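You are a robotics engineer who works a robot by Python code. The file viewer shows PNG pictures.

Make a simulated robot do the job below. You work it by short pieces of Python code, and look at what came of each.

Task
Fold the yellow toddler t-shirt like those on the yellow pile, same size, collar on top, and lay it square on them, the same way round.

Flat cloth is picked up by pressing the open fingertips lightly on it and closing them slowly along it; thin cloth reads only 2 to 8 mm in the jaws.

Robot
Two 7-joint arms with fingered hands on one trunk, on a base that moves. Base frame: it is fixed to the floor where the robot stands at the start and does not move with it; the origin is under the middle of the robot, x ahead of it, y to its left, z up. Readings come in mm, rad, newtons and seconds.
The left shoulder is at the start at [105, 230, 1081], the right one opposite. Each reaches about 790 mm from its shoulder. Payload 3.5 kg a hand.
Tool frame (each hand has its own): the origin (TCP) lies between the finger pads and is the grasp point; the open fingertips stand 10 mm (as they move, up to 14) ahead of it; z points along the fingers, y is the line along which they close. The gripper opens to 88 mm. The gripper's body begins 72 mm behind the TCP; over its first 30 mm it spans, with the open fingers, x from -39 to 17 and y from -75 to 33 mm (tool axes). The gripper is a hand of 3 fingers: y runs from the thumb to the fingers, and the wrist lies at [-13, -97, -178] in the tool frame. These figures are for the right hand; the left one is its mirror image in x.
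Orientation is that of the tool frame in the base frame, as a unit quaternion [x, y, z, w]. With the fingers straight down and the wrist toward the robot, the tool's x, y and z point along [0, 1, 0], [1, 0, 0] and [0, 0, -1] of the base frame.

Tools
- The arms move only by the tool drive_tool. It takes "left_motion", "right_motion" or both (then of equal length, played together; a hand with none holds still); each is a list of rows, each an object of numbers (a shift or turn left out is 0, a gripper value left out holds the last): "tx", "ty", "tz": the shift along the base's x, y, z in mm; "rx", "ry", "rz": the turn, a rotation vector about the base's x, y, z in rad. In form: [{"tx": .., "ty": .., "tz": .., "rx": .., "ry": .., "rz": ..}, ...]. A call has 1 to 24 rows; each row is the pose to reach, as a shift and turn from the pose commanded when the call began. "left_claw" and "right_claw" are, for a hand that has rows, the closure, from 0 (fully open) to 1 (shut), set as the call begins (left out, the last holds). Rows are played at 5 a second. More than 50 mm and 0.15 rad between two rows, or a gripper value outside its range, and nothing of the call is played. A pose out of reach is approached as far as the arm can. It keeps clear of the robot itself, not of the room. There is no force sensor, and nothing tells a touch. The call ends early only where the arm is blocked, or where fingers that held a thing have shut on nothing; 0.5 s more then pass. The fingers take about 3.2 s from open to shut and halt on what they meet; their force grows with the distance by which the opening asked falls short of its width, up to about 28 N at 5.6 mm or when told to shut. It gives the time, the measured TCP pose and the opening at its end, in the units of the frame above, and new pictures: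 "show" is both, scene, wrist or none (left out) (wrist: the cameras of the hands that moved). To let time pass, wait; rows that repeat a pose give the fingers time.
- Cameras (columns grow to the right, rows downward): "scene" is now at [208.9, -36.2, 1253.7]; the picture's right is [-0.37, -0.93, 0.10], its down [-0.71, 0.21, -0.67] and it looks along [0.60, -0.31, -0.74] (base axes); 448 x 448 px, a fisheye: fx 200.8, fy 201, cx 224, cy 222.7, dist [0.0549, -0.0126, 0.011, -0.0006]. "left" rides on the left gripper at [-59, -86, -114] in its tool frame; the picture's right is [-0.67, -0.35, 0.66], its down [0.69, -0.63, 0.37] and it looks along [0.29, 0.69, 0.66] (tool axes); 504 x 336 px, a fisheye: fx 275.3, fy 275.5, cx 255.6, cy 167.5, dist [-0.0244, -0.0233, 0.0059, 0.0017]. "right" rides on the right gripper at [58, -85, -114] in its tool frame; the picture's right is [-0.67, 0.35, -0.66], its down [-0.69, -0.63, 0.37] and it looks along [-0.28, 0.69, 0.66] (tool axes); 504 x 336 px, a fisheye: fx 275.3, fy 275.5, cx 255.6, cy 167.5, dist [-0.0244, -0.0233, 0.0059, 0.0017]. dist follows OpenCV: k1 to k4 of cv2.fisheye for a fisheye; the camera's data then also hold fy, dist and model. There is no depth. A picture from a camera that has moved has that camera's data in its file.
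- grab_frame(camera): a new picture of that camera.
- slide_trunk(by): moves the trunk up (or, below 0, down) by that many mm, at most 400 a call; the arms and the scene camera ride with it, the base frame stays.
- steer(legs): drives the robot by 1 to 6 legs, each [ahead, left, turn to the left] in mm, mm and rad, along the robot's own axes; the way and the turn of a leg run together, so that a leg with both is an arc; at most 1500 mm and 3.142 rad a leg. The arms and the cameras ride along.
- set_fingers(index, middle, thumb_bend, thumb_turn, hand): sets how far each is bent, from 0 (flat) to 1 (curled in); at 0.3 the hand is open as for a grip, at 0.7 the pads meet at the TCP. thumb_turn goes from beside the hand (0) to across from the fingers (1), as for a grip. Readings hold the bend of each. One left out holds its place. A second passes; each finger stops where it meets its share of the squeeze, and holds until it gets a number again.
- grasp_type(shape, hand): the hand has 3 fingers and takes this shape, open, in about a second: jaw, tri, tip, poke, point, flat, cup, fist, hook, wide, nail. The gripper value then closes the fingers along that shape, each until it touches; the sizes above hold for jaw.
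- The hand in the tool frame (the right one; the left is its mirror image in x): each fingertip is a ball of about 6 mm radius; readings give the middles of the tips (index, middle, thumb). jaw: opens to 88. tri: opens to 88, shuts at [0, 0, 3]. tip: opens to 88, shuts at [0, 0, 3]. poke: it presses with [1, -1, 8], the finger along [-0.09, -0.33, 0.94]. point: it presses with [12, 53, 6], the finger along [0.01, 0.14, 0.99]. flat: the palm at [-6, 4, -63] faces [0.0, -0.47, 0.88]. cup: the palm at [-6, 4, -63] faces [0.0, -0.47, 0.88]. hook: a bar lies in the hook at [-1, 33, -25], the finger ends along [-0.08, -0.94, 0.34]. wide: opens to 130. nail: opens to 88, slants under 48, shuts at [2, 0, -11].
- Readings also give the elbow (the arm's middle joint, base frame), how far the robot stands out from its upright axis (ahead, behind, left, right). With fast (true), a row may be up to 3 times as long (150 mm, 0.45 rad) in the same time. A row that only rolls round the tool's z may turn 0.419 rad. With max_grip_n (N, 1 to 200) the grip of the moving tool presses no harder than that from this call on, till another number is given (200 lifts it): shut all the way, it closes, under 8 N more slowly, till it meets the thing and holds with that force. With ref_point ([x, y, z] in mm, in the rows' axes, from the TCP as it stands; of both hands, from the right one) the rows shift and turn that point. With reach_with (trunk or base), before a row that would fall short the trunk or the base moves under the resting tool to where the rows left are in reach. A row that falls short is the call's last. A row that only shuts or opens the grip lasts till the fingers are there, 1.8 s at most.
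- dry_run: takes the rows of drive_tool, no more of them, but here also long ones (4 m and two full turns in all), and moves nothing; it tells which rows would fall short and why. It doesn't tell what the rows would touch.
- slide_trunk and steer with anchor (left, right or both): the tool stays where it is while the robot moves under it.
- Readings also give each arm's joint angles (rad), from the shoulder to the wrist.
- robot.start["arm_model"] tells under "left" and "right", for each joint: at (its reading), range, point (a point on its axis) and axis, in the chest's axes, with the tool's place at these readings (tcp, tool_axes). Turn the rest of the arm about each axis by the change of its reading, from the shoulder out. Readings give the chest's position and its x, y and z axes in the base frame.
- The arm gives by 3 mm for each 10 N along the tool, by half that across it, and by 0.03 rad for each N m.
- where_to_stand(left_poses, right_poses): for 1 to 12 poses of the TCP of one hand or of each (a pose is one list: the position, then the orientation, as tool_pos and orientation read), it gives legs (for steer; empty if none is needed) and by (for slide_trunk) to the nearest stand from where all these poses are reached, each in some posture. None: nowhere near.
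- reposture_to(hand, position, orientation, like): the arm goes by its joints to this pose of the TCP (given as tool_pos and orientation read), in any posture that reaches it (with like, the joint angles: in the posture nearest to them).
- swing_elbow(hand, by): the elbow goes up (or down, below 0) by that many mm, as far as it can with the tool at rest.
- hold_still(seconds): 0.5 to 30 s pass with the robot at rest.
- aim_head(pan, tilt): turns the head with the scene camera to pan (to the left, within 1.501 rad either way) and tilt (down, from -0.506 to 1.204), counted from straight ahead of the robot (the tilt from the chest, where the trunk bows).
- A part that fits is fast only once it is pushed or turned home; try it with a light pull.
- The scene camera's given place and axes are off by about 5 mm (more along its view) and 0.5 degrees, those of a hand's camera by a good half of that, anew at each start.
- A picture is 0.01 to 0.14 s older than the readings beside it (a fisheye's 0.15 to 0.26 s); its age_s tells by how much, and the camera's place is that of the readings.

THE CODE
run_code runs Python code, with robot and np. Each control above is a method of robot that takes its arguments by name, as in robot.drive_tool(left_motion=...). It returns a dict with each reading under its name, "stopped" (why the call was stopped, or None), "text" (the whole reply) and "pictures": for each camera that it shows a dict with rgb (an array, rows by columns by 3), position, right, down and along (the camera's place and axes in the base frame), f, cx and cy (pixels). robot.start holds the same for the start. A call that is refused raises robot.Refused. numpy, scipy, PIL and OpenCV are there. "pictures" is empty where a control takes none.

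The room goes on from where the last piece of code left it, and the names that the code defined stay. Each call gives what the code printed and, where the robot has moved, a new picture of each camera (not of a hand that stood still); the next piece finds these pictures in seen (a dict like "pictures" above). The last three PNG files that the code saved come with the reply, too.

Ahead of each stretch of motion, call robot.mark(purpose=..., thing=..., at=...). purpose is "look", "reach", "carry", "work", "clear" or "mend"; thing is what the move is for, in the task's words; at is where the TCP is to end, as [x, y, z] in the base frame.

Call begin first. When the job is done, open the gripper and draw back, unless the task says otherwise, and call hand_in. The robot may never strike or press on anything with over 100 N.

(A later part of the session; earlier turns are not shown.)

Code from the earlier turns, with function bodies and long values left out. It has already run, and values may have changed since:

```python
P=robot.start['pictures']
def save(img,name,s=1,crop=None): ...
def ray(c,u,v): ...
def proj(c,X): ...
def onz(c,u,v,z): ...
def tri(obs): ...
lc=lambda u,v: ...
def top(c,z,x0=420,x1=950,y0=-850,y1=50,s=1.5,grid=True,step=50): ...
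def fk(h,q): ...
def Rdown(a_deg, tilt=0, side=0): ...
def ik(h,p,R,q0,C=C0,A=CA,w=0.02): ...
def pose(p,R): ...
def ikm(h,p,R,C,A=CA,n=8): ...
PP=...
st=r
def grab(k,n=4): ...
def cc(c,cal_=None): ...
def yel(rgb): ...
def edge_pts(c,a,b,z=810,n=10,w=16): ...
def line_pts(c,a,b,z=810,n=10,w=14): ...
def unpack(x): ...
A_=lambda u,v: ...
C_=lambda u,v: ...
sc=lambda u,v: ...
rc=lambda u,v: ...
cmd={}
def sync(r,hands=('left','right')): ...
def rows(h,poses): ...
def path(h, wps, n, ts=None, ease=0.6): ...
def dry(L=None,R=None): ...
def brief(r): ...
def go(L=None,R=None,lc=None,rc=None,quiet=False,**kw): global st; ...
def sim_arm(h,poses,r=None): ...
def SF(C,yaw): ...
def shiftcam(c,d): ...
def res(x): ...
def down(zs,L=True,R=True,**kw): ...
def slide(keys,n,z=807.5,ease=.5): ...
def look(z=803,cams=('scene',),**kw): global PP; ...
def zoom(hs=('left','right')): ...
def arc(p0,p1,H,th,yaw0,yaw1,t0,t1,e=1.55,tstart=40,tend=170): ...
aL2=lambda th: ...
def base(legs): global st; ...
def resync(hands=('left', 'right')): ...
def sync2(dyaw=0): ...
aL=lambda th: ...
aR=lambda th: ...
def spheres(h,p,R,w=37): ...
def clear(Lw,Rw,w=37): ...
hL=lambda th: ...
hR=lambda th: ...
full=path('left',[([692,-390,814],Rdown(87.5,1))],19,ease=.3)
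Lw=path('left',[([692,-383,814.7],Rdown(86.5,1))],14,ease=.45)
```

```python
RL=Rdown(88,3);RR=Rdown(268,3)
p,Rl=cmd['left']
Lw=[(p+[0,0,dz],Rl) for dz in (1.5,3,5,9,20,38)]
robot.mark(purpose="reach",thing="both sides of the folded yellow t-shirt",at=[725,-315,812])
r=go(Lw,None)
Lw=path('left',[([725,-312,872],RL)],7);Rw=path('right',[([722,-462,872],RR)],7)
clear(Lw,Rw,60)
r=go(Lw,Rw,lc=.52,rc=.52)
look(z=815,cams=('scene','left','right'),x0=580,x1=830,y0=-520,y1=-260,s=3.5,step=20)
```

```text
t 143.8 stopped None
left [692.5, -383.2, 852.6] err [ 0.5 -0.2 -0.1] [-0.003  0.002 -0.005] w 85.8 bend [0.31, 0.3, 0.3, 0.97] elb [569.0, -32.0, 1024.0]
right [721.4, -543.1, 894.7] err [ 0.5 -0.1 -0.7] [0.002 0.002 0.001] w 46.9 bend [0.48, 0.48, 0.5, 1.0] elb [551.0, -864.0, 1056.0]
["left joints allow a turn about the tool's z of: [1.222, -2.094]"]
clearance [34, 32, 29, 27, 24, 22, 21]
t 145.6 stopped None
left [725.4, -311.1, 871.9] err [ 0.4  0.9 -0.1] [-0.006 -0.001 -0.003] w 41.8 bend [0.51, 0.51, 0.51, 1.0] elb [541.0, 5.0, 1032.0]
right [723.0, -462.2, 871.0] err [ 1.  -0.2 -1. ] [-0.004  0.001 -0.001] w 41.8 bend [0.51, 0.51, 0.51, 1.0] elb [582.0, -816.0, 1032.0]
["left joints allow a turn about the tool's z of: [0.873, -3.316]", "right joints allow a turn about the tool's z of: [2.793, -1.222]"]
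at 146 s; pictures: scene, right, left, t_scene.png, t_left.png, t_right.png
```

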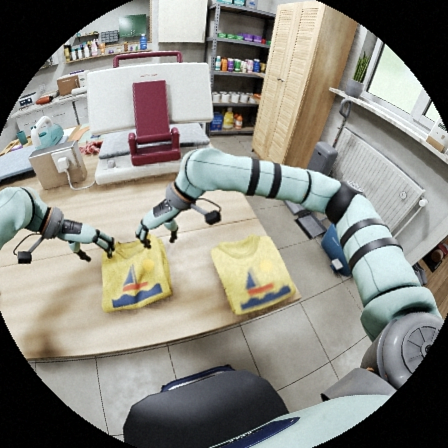

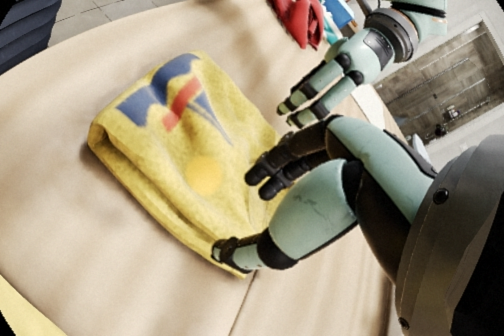

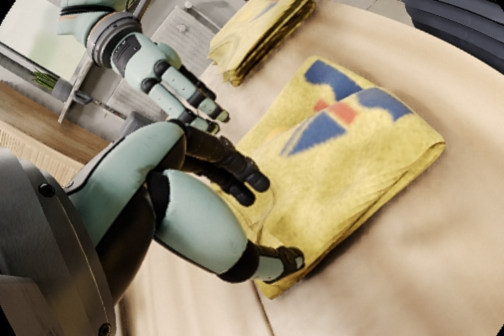

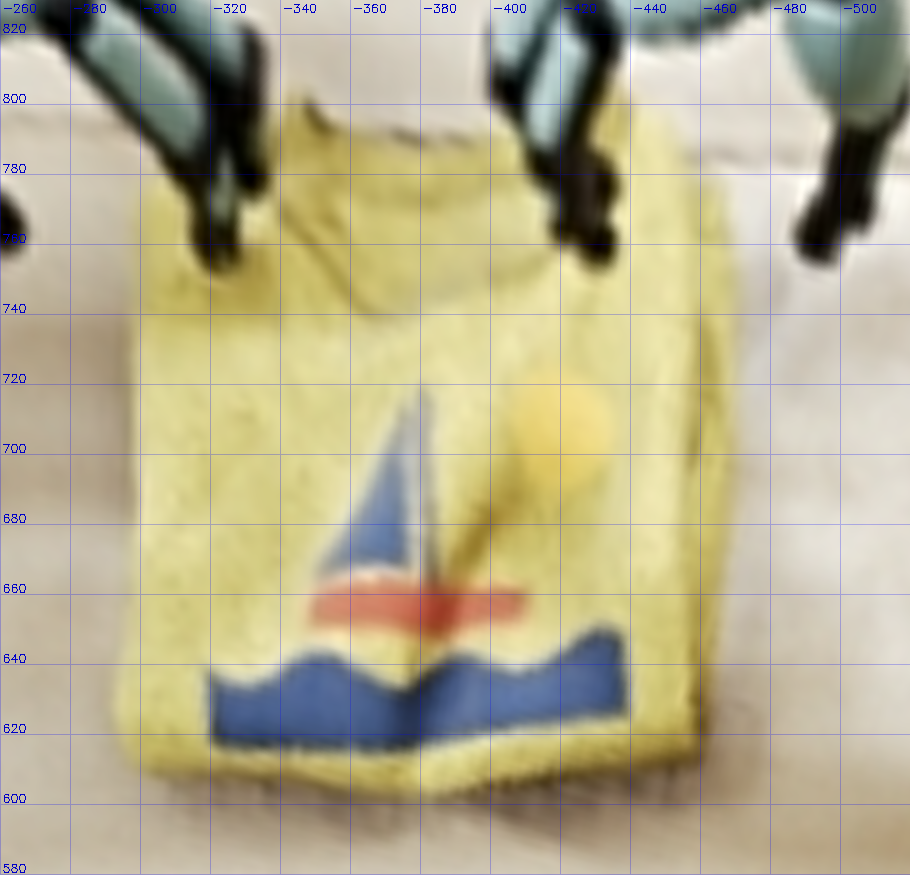

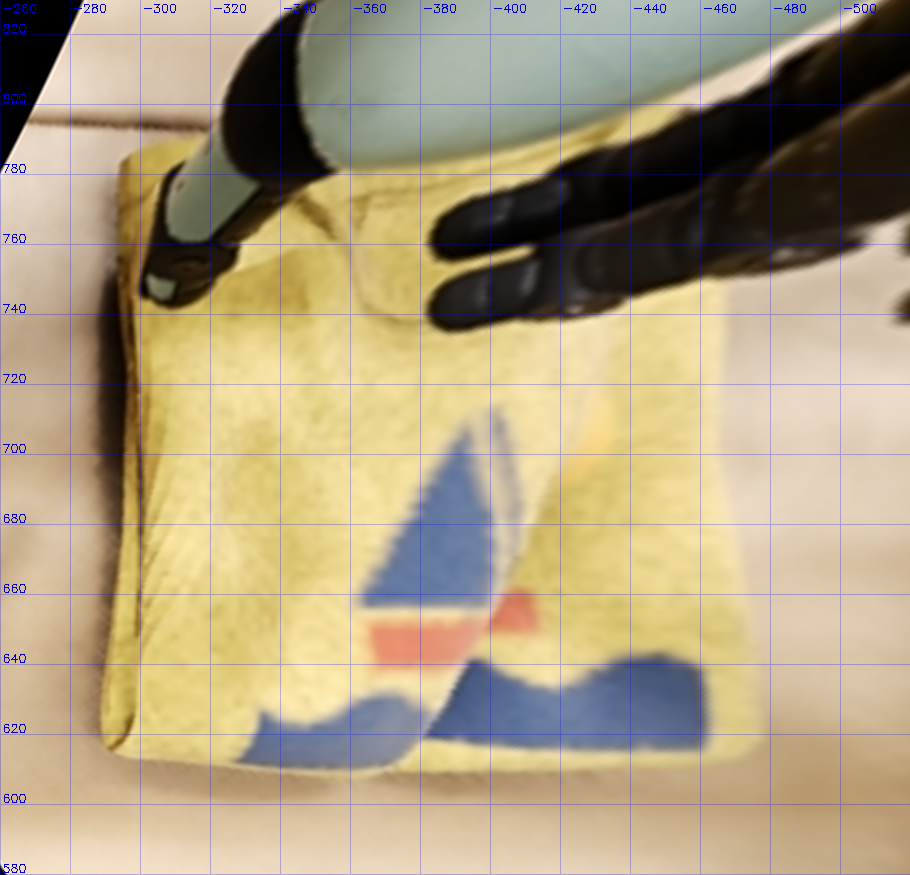

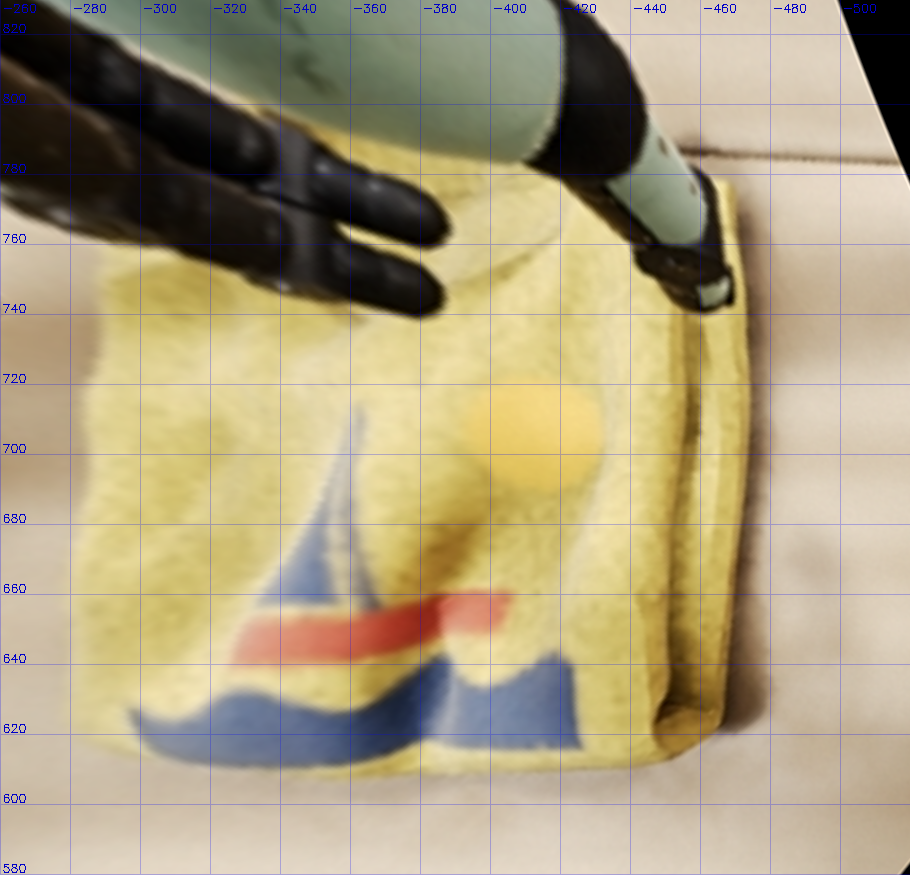

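```python
def byfingers(Pf,yaw,tilt,f):
    R=Rdown(yaw,tilt);return (np.array(Pf,float)-R@np.array([0,f,3.]),R)
PfL=[714,-335,812.5];PfR=[713,-428,812.5]
Lw=path('left',[byfingers(PfL,89,8,27)],6);Rw=path('right',[byfingers(PfR,269,8,27)],6)
fs=[24.3,21.6,18.9,16.2,13.5,10.8,8.1,5.5,4,4];tl=[8.6,9.5,10.7,12,14,16,18.5,20,20,20]
Lc=[byfingers(PfL,89,t_,f) for f,t_ in zip(fs,tl)];Rc=[byfingers(PfR,269,t_,f) for f,t_ in zip(fs,tl)]
t=dry(Lw+Lc,Rw+Rc);clear(Lw,Rw,42);clear(Lc[-3:],Rc[-3:],0)
r=go(Lw,Rw);print(r['left_fingertips'],r['right_fingertips']);zoom()
```

```text
DRY every row is in reach
left fingertips at the last pose, as now bent (base frame): [[709.0, -357.0, 820.0], [723.0, -357.0, 820.0], [715.0, -305.0, 802.0]]
right fingertips at the last pose, as now bent (base frame): [[709.0, -406.0, 820.0], [724.0, -407.0, 820.0], [713.0, -458.0, 802.0]]
clearance [39, 40, 40, 41, 42, 42]
clearance [40, 37, 37]
t 147.2 stopped None
left [714.3, -307.6, 814.5] err [-0.2  0.2  2.8] [-0.003  0.002 -0.005] w 42.1 bend [0.51, 0.51, 0.5, 1.0] elb [522.0, 14.0, 991.0]
right [712.4, -454.8, 813.6] err [-0.1  0.4  1.9] [-0.002 -0.003 -0.003] w 42.2 bend [0.51, 0.51, 0.51, 1.0] elb [569.0, -821.0, 984.0]
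["left joints allow a turn about the tool's z of: [3.84, -2.269]", "right joints allow a turn about the tool's z of: [2.094, -4.014]"]
[[-5.0, 26.5, 3.2], [8.6, 27.2, 3.4], [0.2, -27.8, 1.8]] [[4.7, 27.3, 2.9], [-9.3, 26.8, 3.4], [-1.2, -28.4, 1.9]]
at 147 s; pictures: scene, right, left, z_left.png, z_right.png
```

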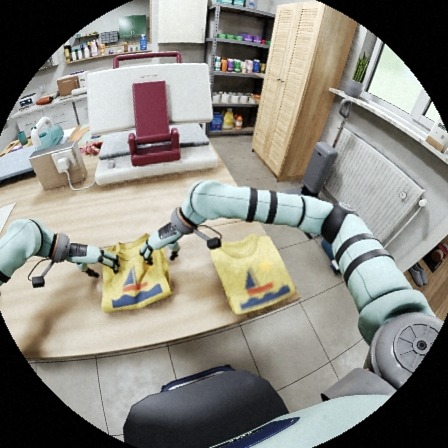

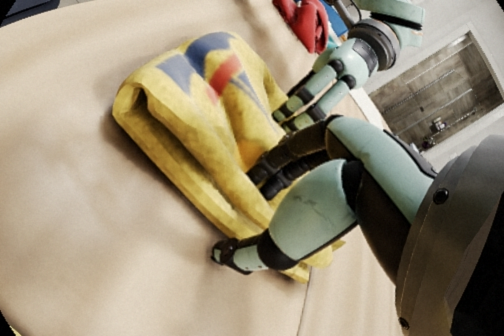

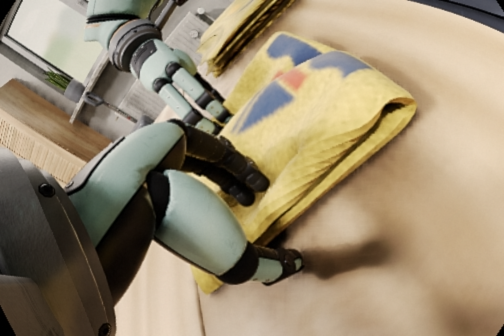

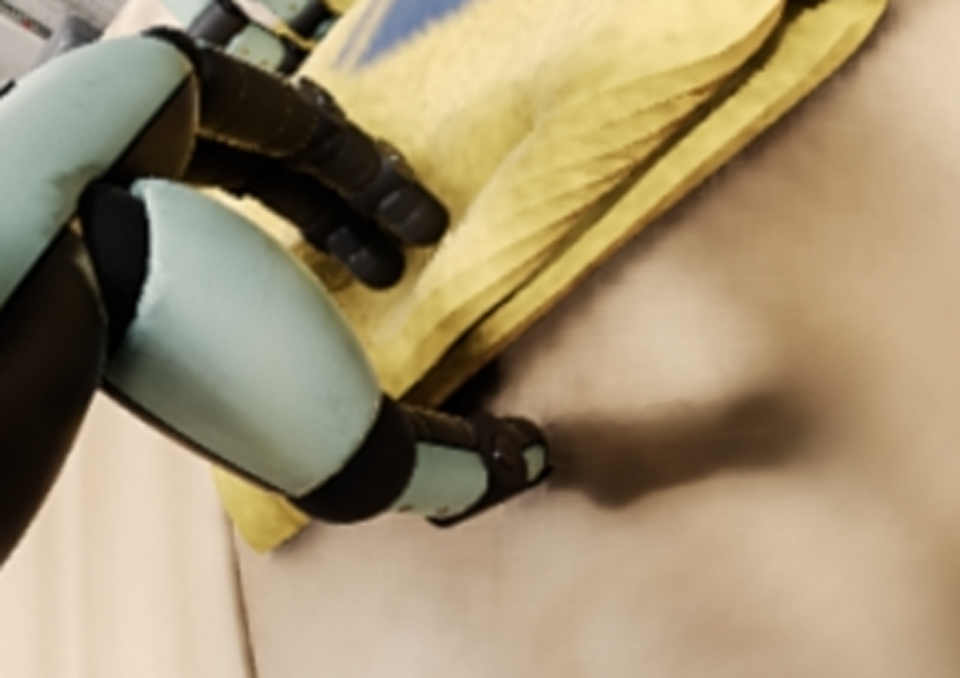

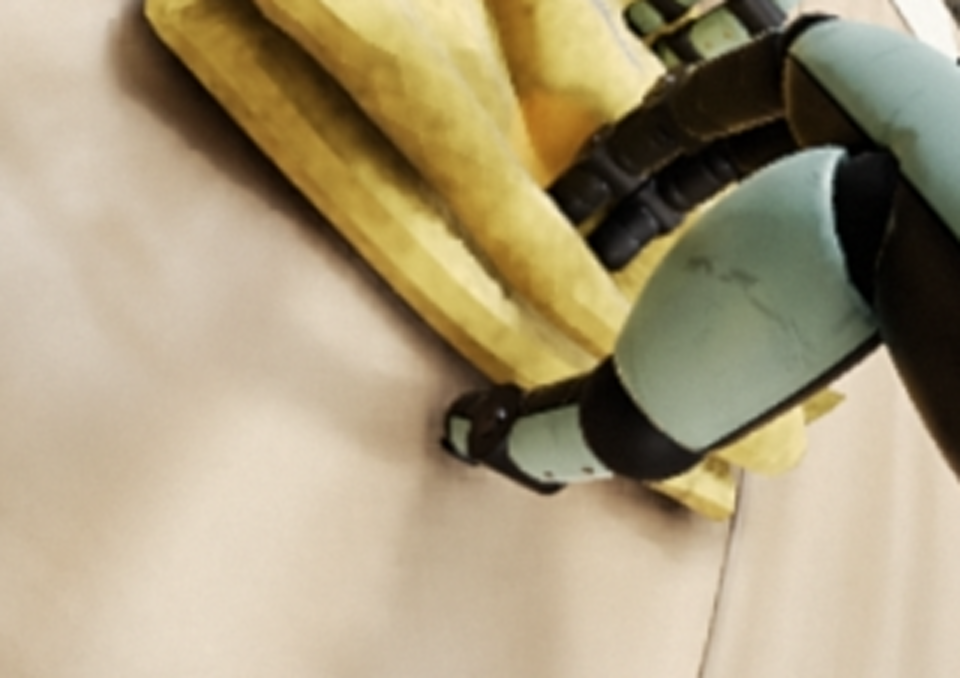

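```python
r=go(Lc,Rc,lc=1,rc=1);print(r['left_fingertips'],r['right_fingertips']);zoom();save(grab('scene')['rgb'],'c.png',7,(60,200,220,330))
```

```text
t 149.8 stopped None
left [714.6, -329.0, 816.4] err [0.5 1.2 2.4] [-0.003 -0.003 -0.   ] w 0.0 bend [0.7, 0.71, 0.67, 1.0] elb [512.0, 13.0, 962.0]
right [712.8, -432.2, 816.5] err [-0.1  0.6  2.5] [ 0.001 -0.002 -0.003] w 0.6 bend [0.7, 0.7, 0.64, 1.0] elb [555.0, -821.0, 947.0]
["left joints allow a turn about the tool's z of: [3.665, -0.524]", "right joints allow a turn about the tool's z of: [0.349, -3.84]"]
[[-6.1, 2.0, 3.2], [8.3, 3.0, 3.2], [0.0, -12.8, 2.9]] [[5.6, 2.0, 3.2], [-10.1, 2.6, 3.8], [0.1, -16.9, 3.3]]
at 150 s; pictures: scene, right, left, z_left.png, z_right.png, c.png
```

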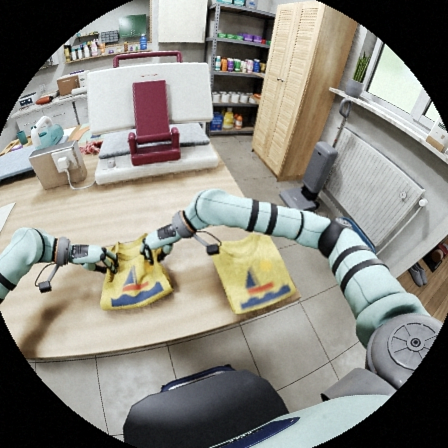

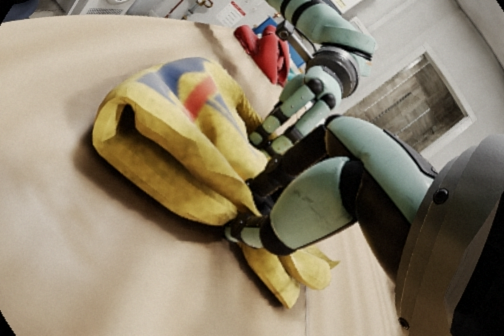

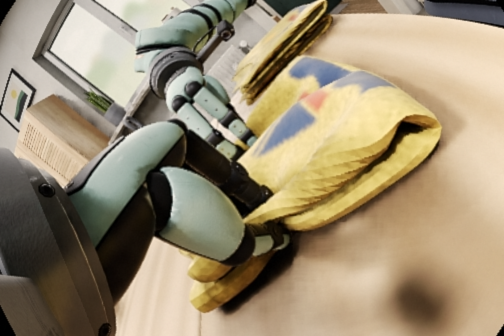

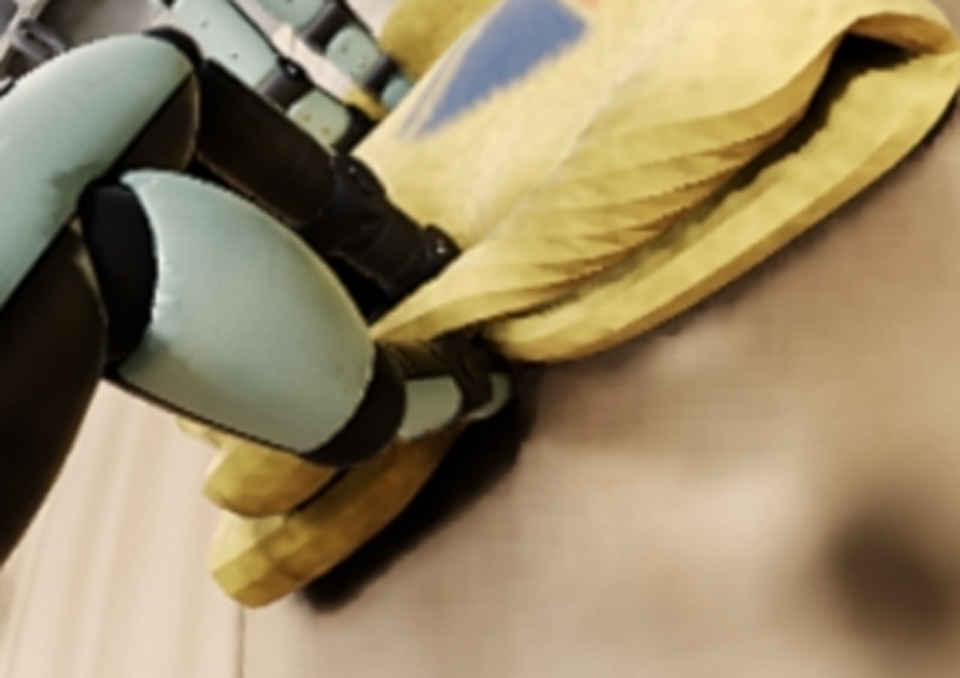

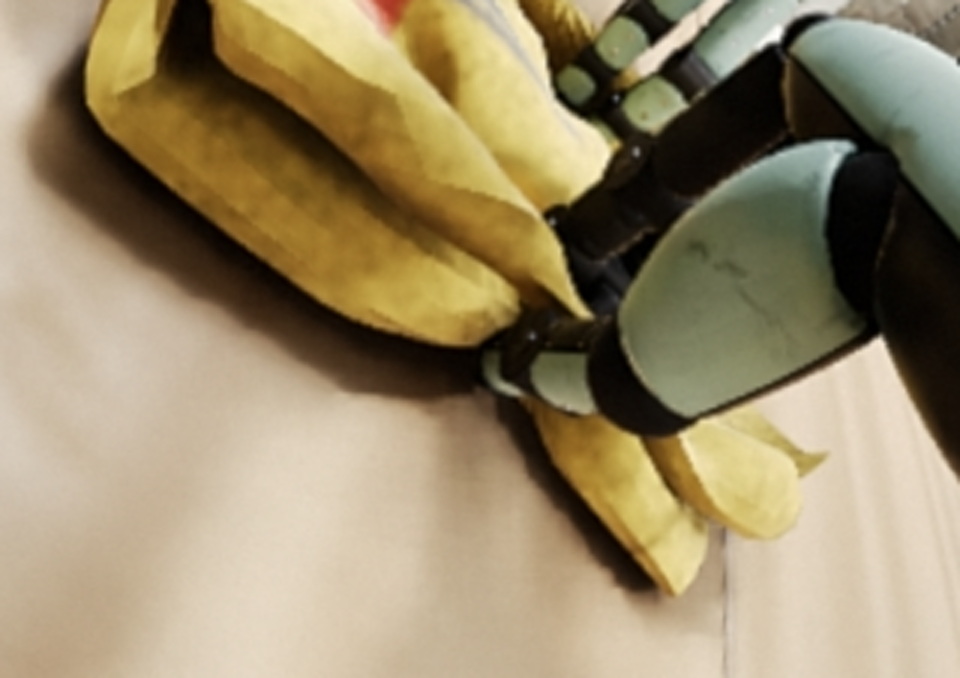

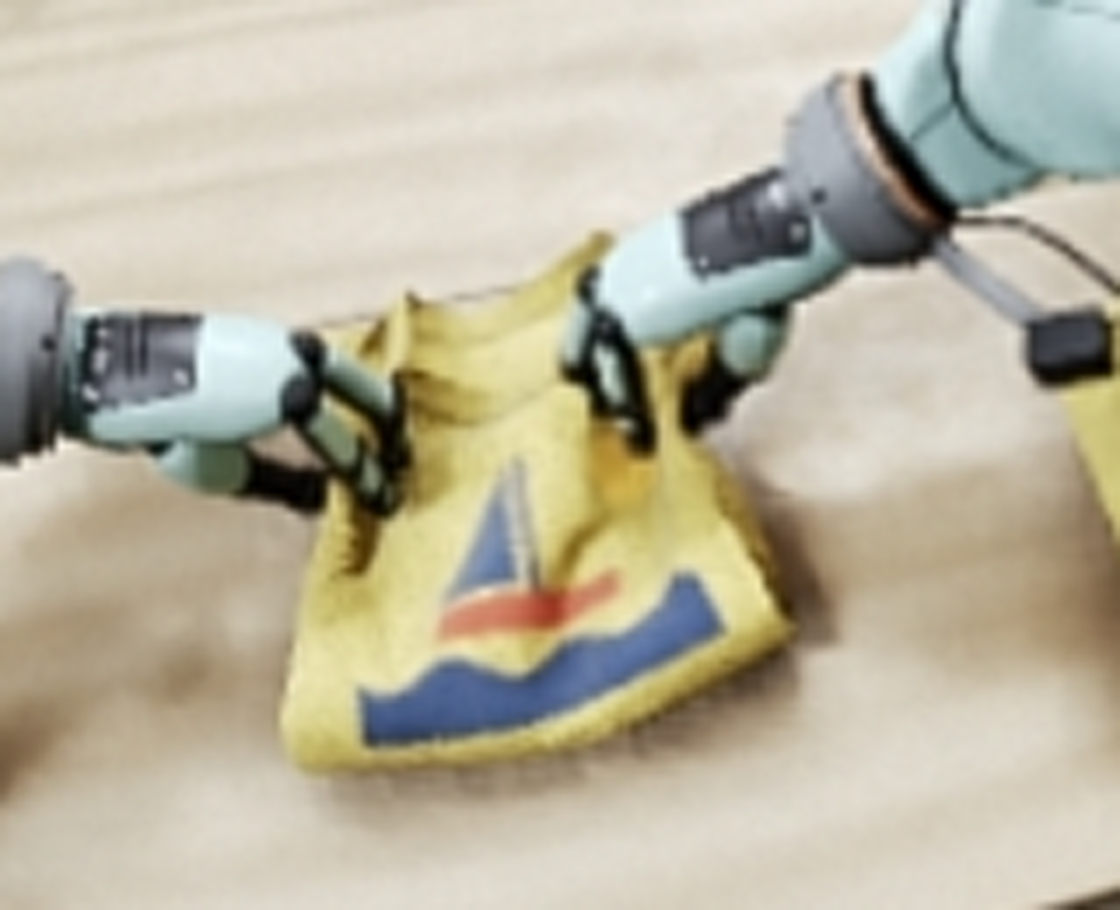

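```python
robot.mark(purpose="carry",thing="folded yellow t-shirt onto the yellow pile",at=[620,-705,850])
RL=Rdown(89,20);RR=Rdown(269,20)
Lw=path('left',[([712,-328,868],RL)],7,ease=.8);Rw=path('right',[([711,-435,868],RR)],7,ease=.8)
r=go(Lw,Rw);print(r['left_fingertips'],r['right_fingertips']);zoom();save(grab('scene')['rgb'],'c.png',7,(60,200,220,330))
```

```text
t 152.3 stopped None
left [712.8, -328.0, 867.5] err [ 0.8  0.  -0.5] [-0.003  0.001 -0.001] w 0.0 bend [0.7, 0.71, 0.67, 1.0] elb [515.0, 21.0, 990.0]
right [711.4, -434.7, 867.4] err [ 0.4  0.3 -0.6] [ 0.001 -0.002 -0.003] w 0.0 bend [0.7, 0.71, 0.66, 1.0] elb [564.0, -829.0, 980.0]
["left joints allow a turn about the tool's z of: [1.047, -0.698]", "right joints allow a turn about the tool's z of: [2.094, -1.745]"]
[[-4.8, 1.7, 4.2], [9.2, 2.9, 4.5], [0.8, -12.1, 3.7]] [[5.6, 2.0, 3.2], [-10.1, 2.6, 3.8], [0.2, -13.3, 3.3]]
at 157 s; pictures: scene, right, left, z_left.png, z_right.png, c.png
```

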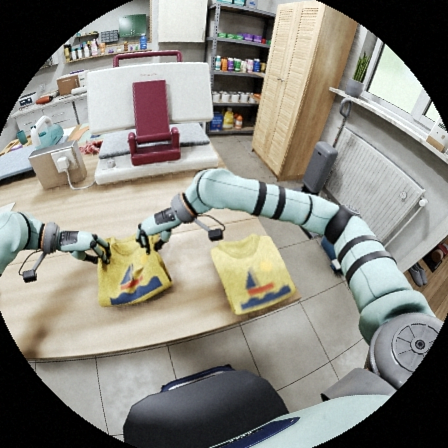

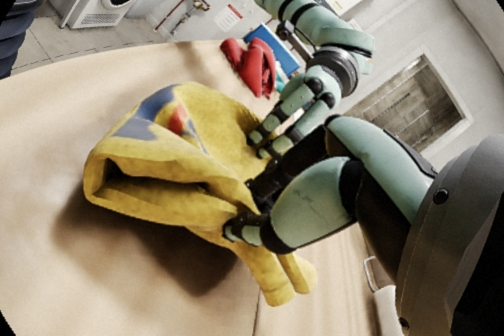

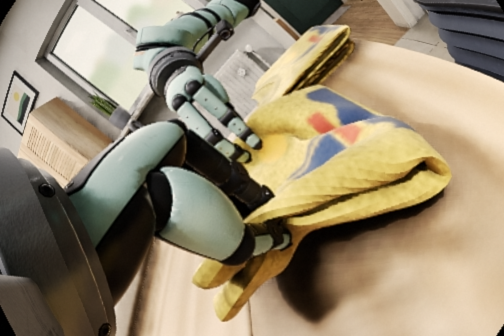

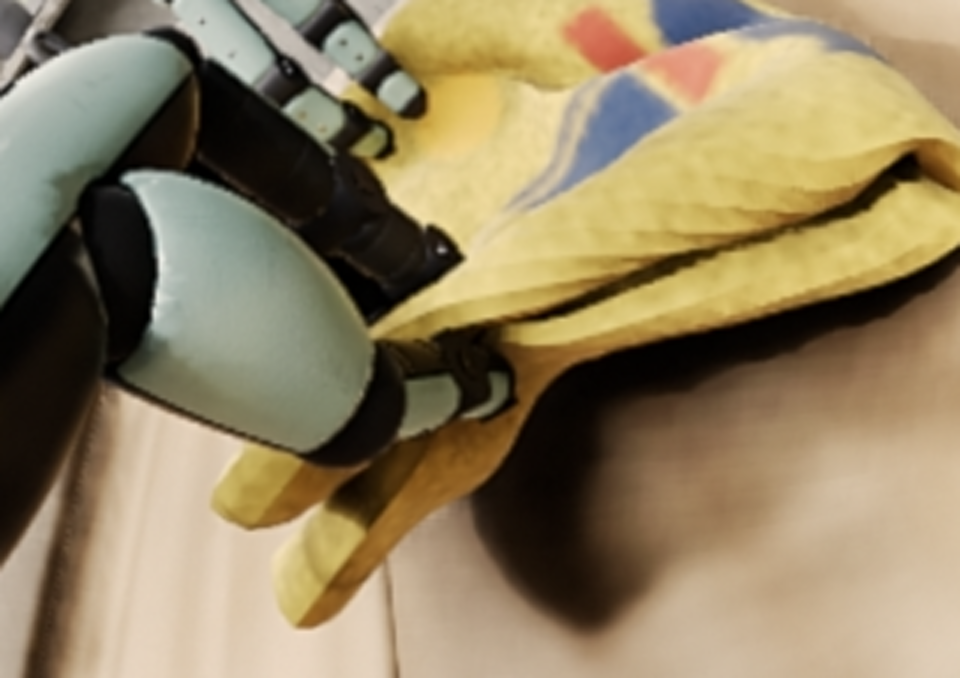

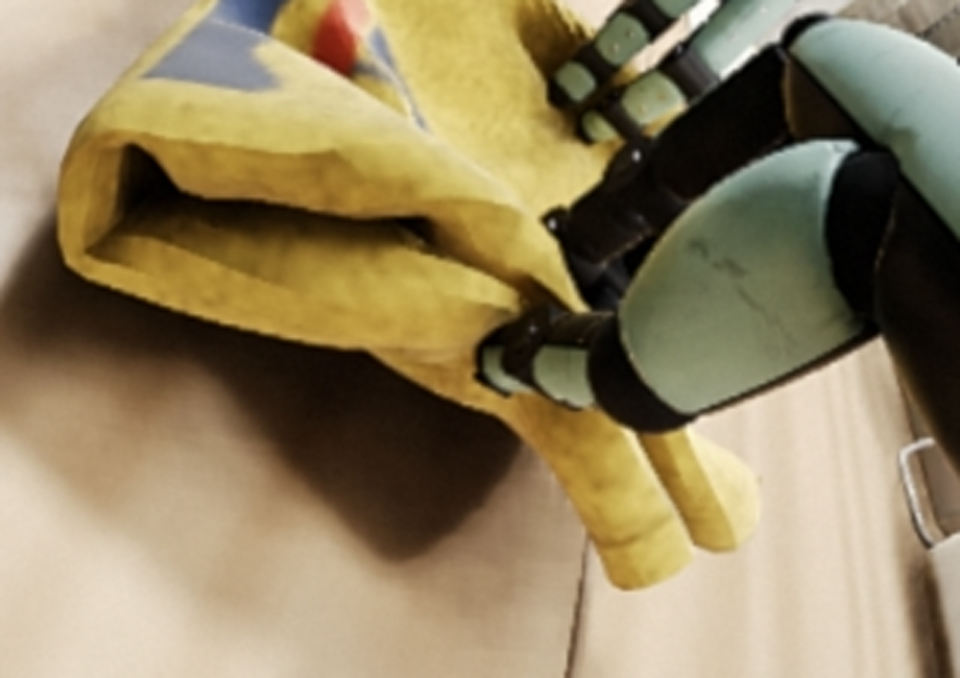

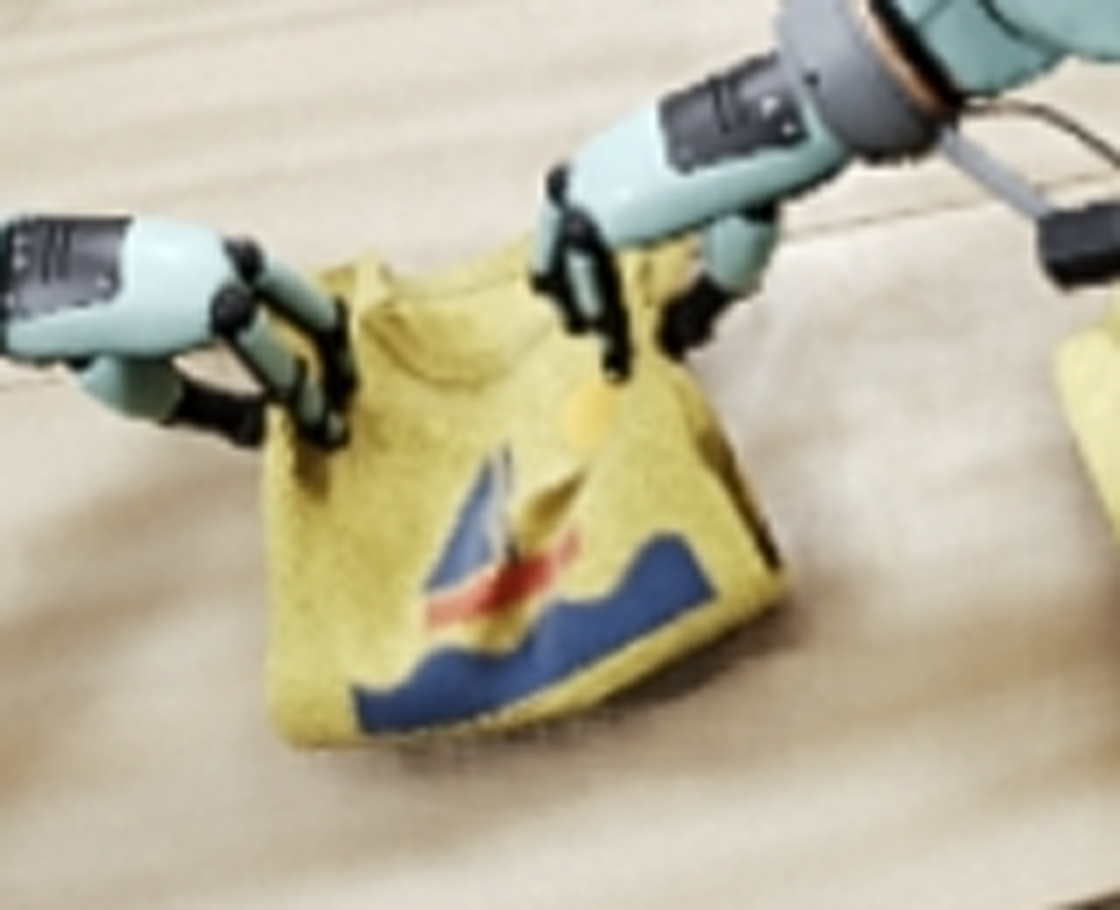

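```python
S0=cc(P['scene']);S1=cc(PP['scene'])
print('radiator valve',tri([(S0,418,177),(S1,420,213)]),'bucket',onz(S1,345,245,250).round(),'floor at wall',onz(S1,380,262,0).round())
RL=Rdown(87.5,20);RR=Rdown(267.5,20)
Lw=path('left',[([700,-350,915],Rdown(89,20)),([640,-540,935],RL),([616,-598,915],RL)],15,ts=[.22,.72,1],ease=.7)
Rw=path('right',[([699,-457,915],Rdown(269,20)),([636,-648,935],RR),([612,-707,915],RR)],15,ts=[.22,.72,1],ease=.7)
L3=[(np.array([624,-595,850.]),RL)];R3=[(np.array([620,-711,850.]),RR)]
t=dry(Lw+L3,Rw+R3)
C=np.array(st['chest position']);A=np.array(st['chest axes']).T;q=np.array(st['right_joint angles'])
for p,R in (Rw+R3)[::3]:
    q,e,pts_=ik('right',p,R,q,C,A);print(round(e),pts_[3].round(),pts_[5].round())
```

```text
radiator valve (array([  520.1, -1552.5,   868.4]), [11.7, 11.7]) bucket [  771. -1669.   250.] floor at wall [  542. -2235.     0.]
DRY every row is in reach
left fingertips at the last pose, as now bent (base frame): [[619.0, -598.0, 847.0], [634.0, -599.0, 847.0], [625.0, -585.0, 843.0]]
right fingertips at the last pose, as now bent (base frame): [[615.0, -708.0, 847.0], [630.0, -707.0, 846.0], [620.0, -722.0, 842.0]]
0 [ 565. -828.  983.] [ 720. -588. 1009.]
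0 [ 559. -845. 1001.] [ 711. -606. 1047.]
0 [ 500. -898.  979.] [ 680. -690. 1063.]
0 [ 409. -950.  987.] [ 642. -802. 1069.]
0 [ 368. -962.  994.] [ 623. -848. 1057.]
0 [ 355. -953.  951.] [ 626. -863.  984.]
at 162 s; pictures: scene
```

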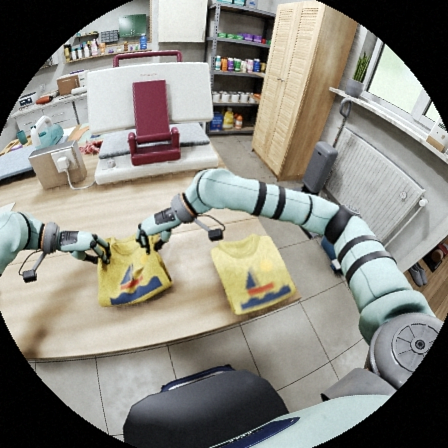

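```python
r=go(Lw,Rw);print(r['left_fingertips'],r['right_fingertips'])
PP={k:grab(k,2) for k in ('scene','left','right')}
save(PP['scene']['rgb'],'c.png',6,(170,190,350,350));save(PP['left']['rgb'],'l.png',2.2);save(PP['right']['rgb'],'r.png',2.2)
```

```text
t 169.7 stopped None
left [616.8, -598.0, 914.8] err [ 0.8  0.  -0.2] [-0.003 -0.    -0.003] w 0.0 bend [0.7, 0.71, 0.67, 1.0] elb [617.0, -159.0, 1028.0]
right [612.9, -707.9, 914.1] err [ 0.9 -0.9 -0.9] [0.001 0.003 0.006] w 0.0 bend [0.7, 0.7, 0.66, 1.0] elb [352.0, -972.0, 1047.0]
["left joints allow a turn about the tool's z of: [4.363, -1.92]", "right joints allow a turn about the tool's z of: [1.047, -0.349]"]
[[-4.8, 1.7, 4.2], [10.5, 1.5, 4.6], [0.8, -12.1, 3.7]] [[5.6, 2.0, 3.2], [-10.1, 2.6, 3.8], [0.2, -13.3, 3.3]]
at 170 s; pictures: scene, right, left, c.png, l.png, r.png
```

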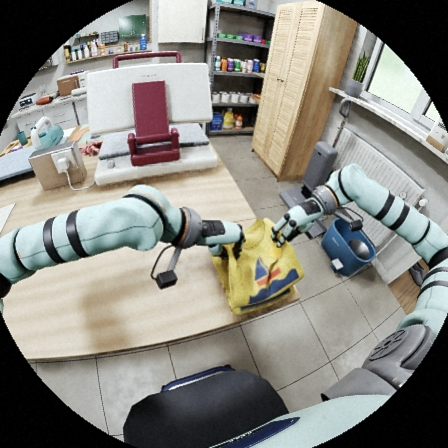

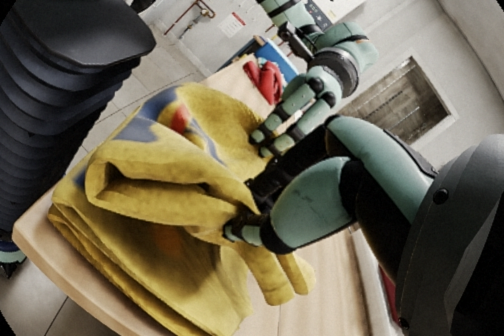

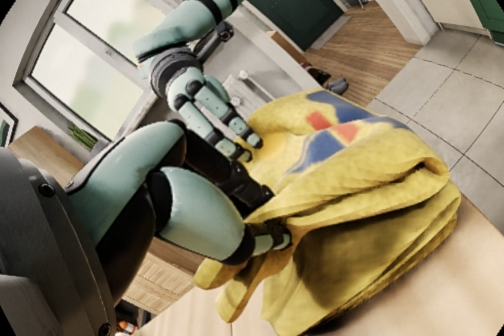

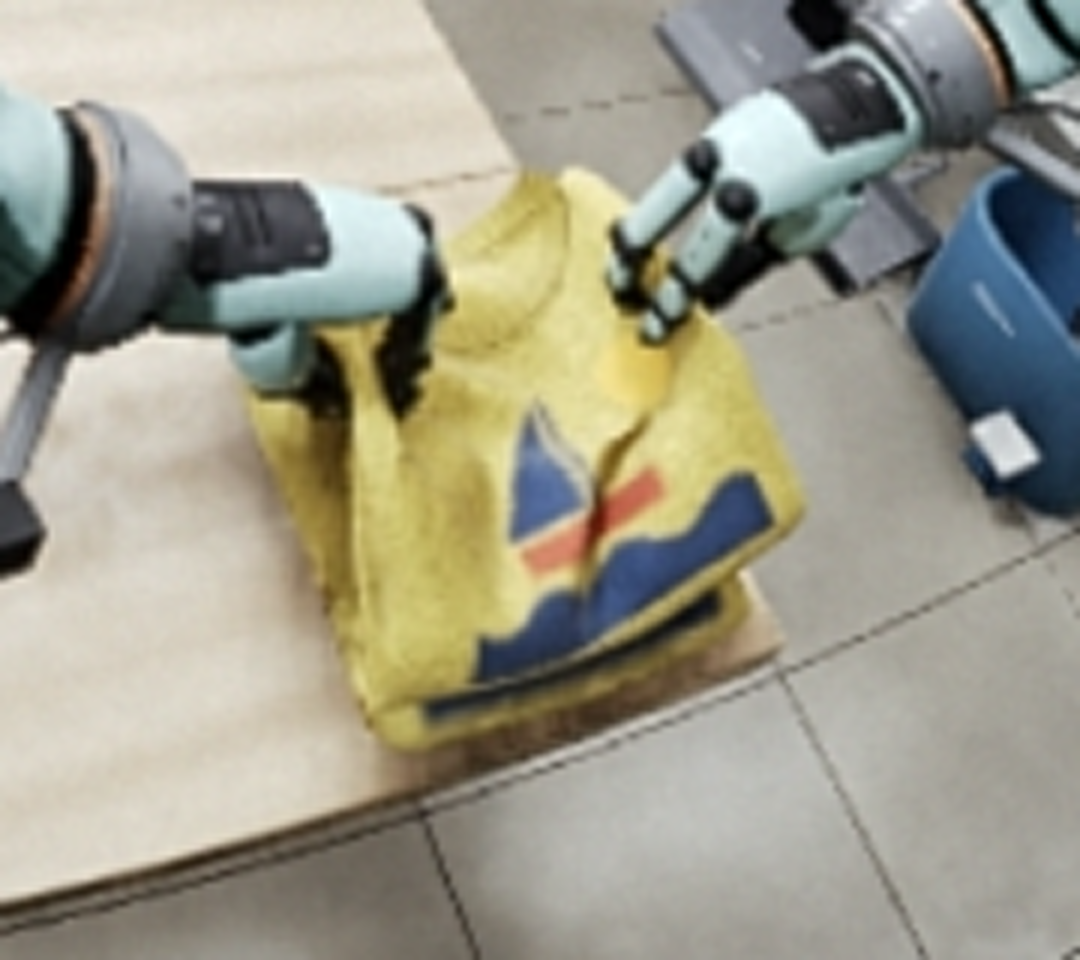

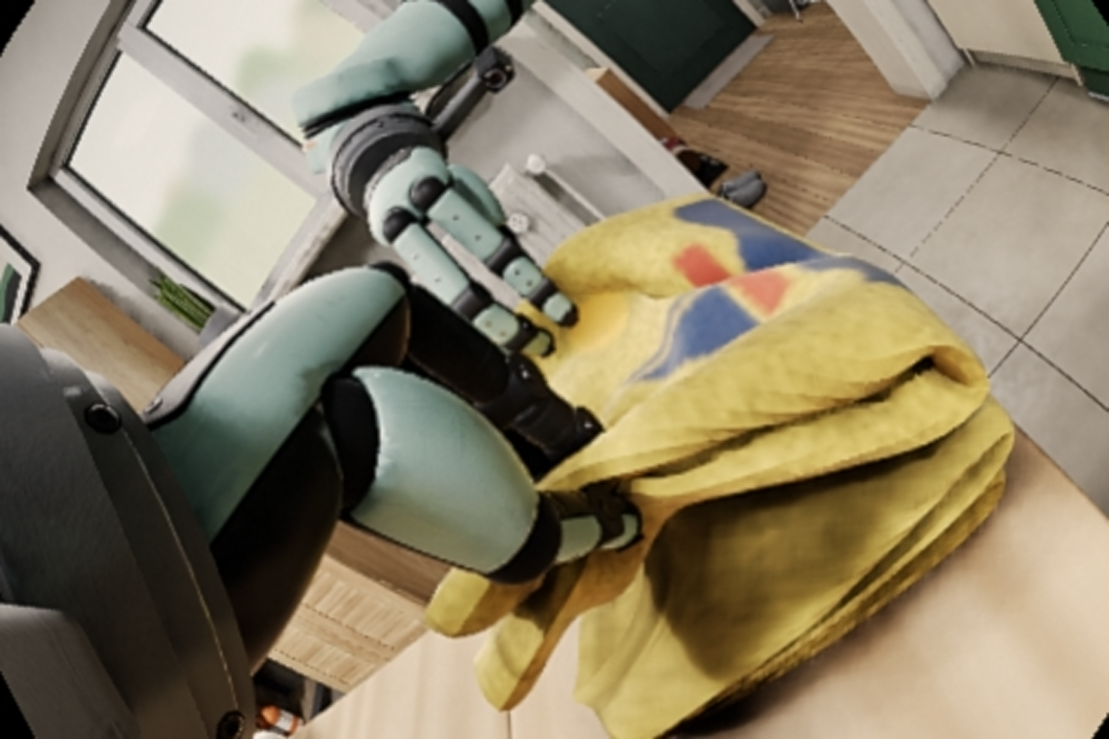

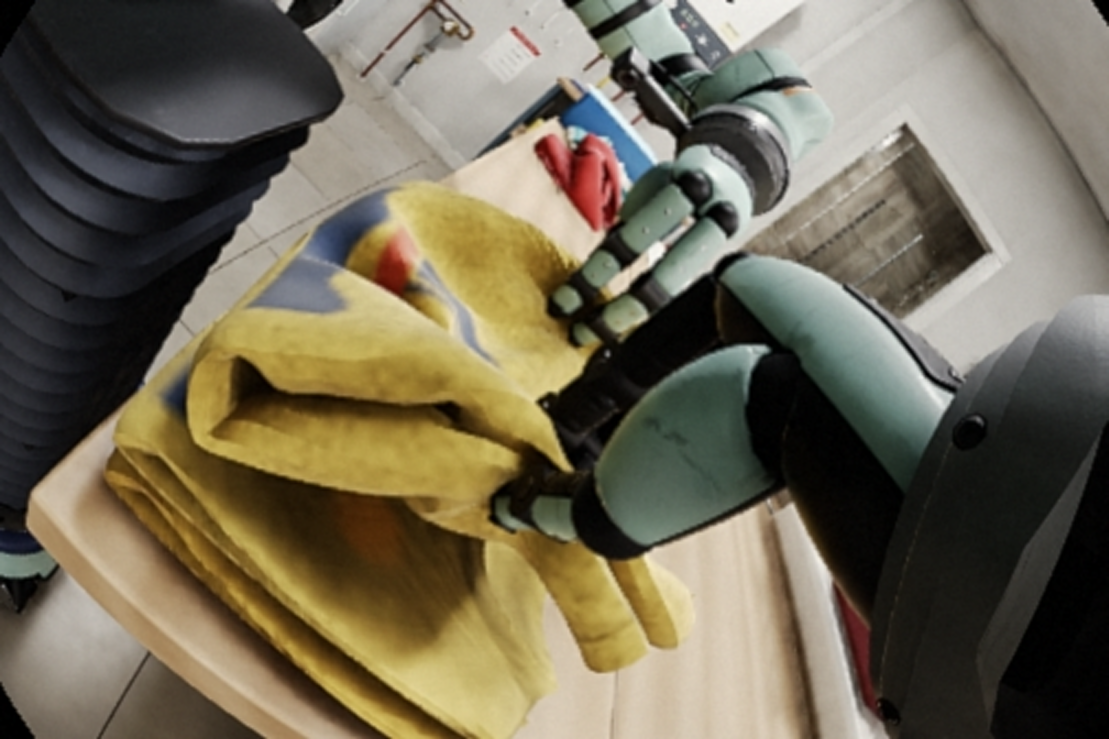

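```python
Lw=path('left',[([624,-597,851],RL)],8,ease=.8);Rw=path('right',[([619,-711,851],RR)],8,ease=.8)
r=go(Lw,Rw);print(r['left_fingertips'],r['right_fingertips'])
PP={k:grab(k,2) for k in ('scene','left','right')}
save(top(cc(PP['scene']),845,x0=480,x1=760,y0=-790,y1=-520,s=3,step=20),'c.png');save(PP['left']['rgb'],'l.png',2.2);save(PP['right']['rgb'],'r.png',2.2)
```

```text
t 172.0 stopped None
left [623.4, -596.7, 856.7] err [-0.6  0.3  5.7] [-0.011 -0.004 -0.002] w 0.0 bend [0.7, 0.71, 0.67, 1.0] elb [609.0, -158.0, 987.0]
right [618.4, -711.3, 855.8] err [-0.6 -0.3  4.8] [ 0.003 -0.002 -0.001] w 0.0 bend [0.7, 0.7, 0.66, 1.0] elb [354.0, -963.0, 980.0]
["left joints allow a turn about the tool's z of: [4.189, 0.0]", "right joints allow a turn about the tool's z of: [1.047, -0.524]"]
[[-4.8, 1.7, 4.2], [9.7, 3.1, 4.2], [0.8, -12.1, 3.7]] [[5.6, 2.0, 3.2], [-10.1, 2.6, 3.8], [0.2, -13.3, 3.3]]
at 175 s; pictures: scene, right, left, c.png, l.png, r.png
```

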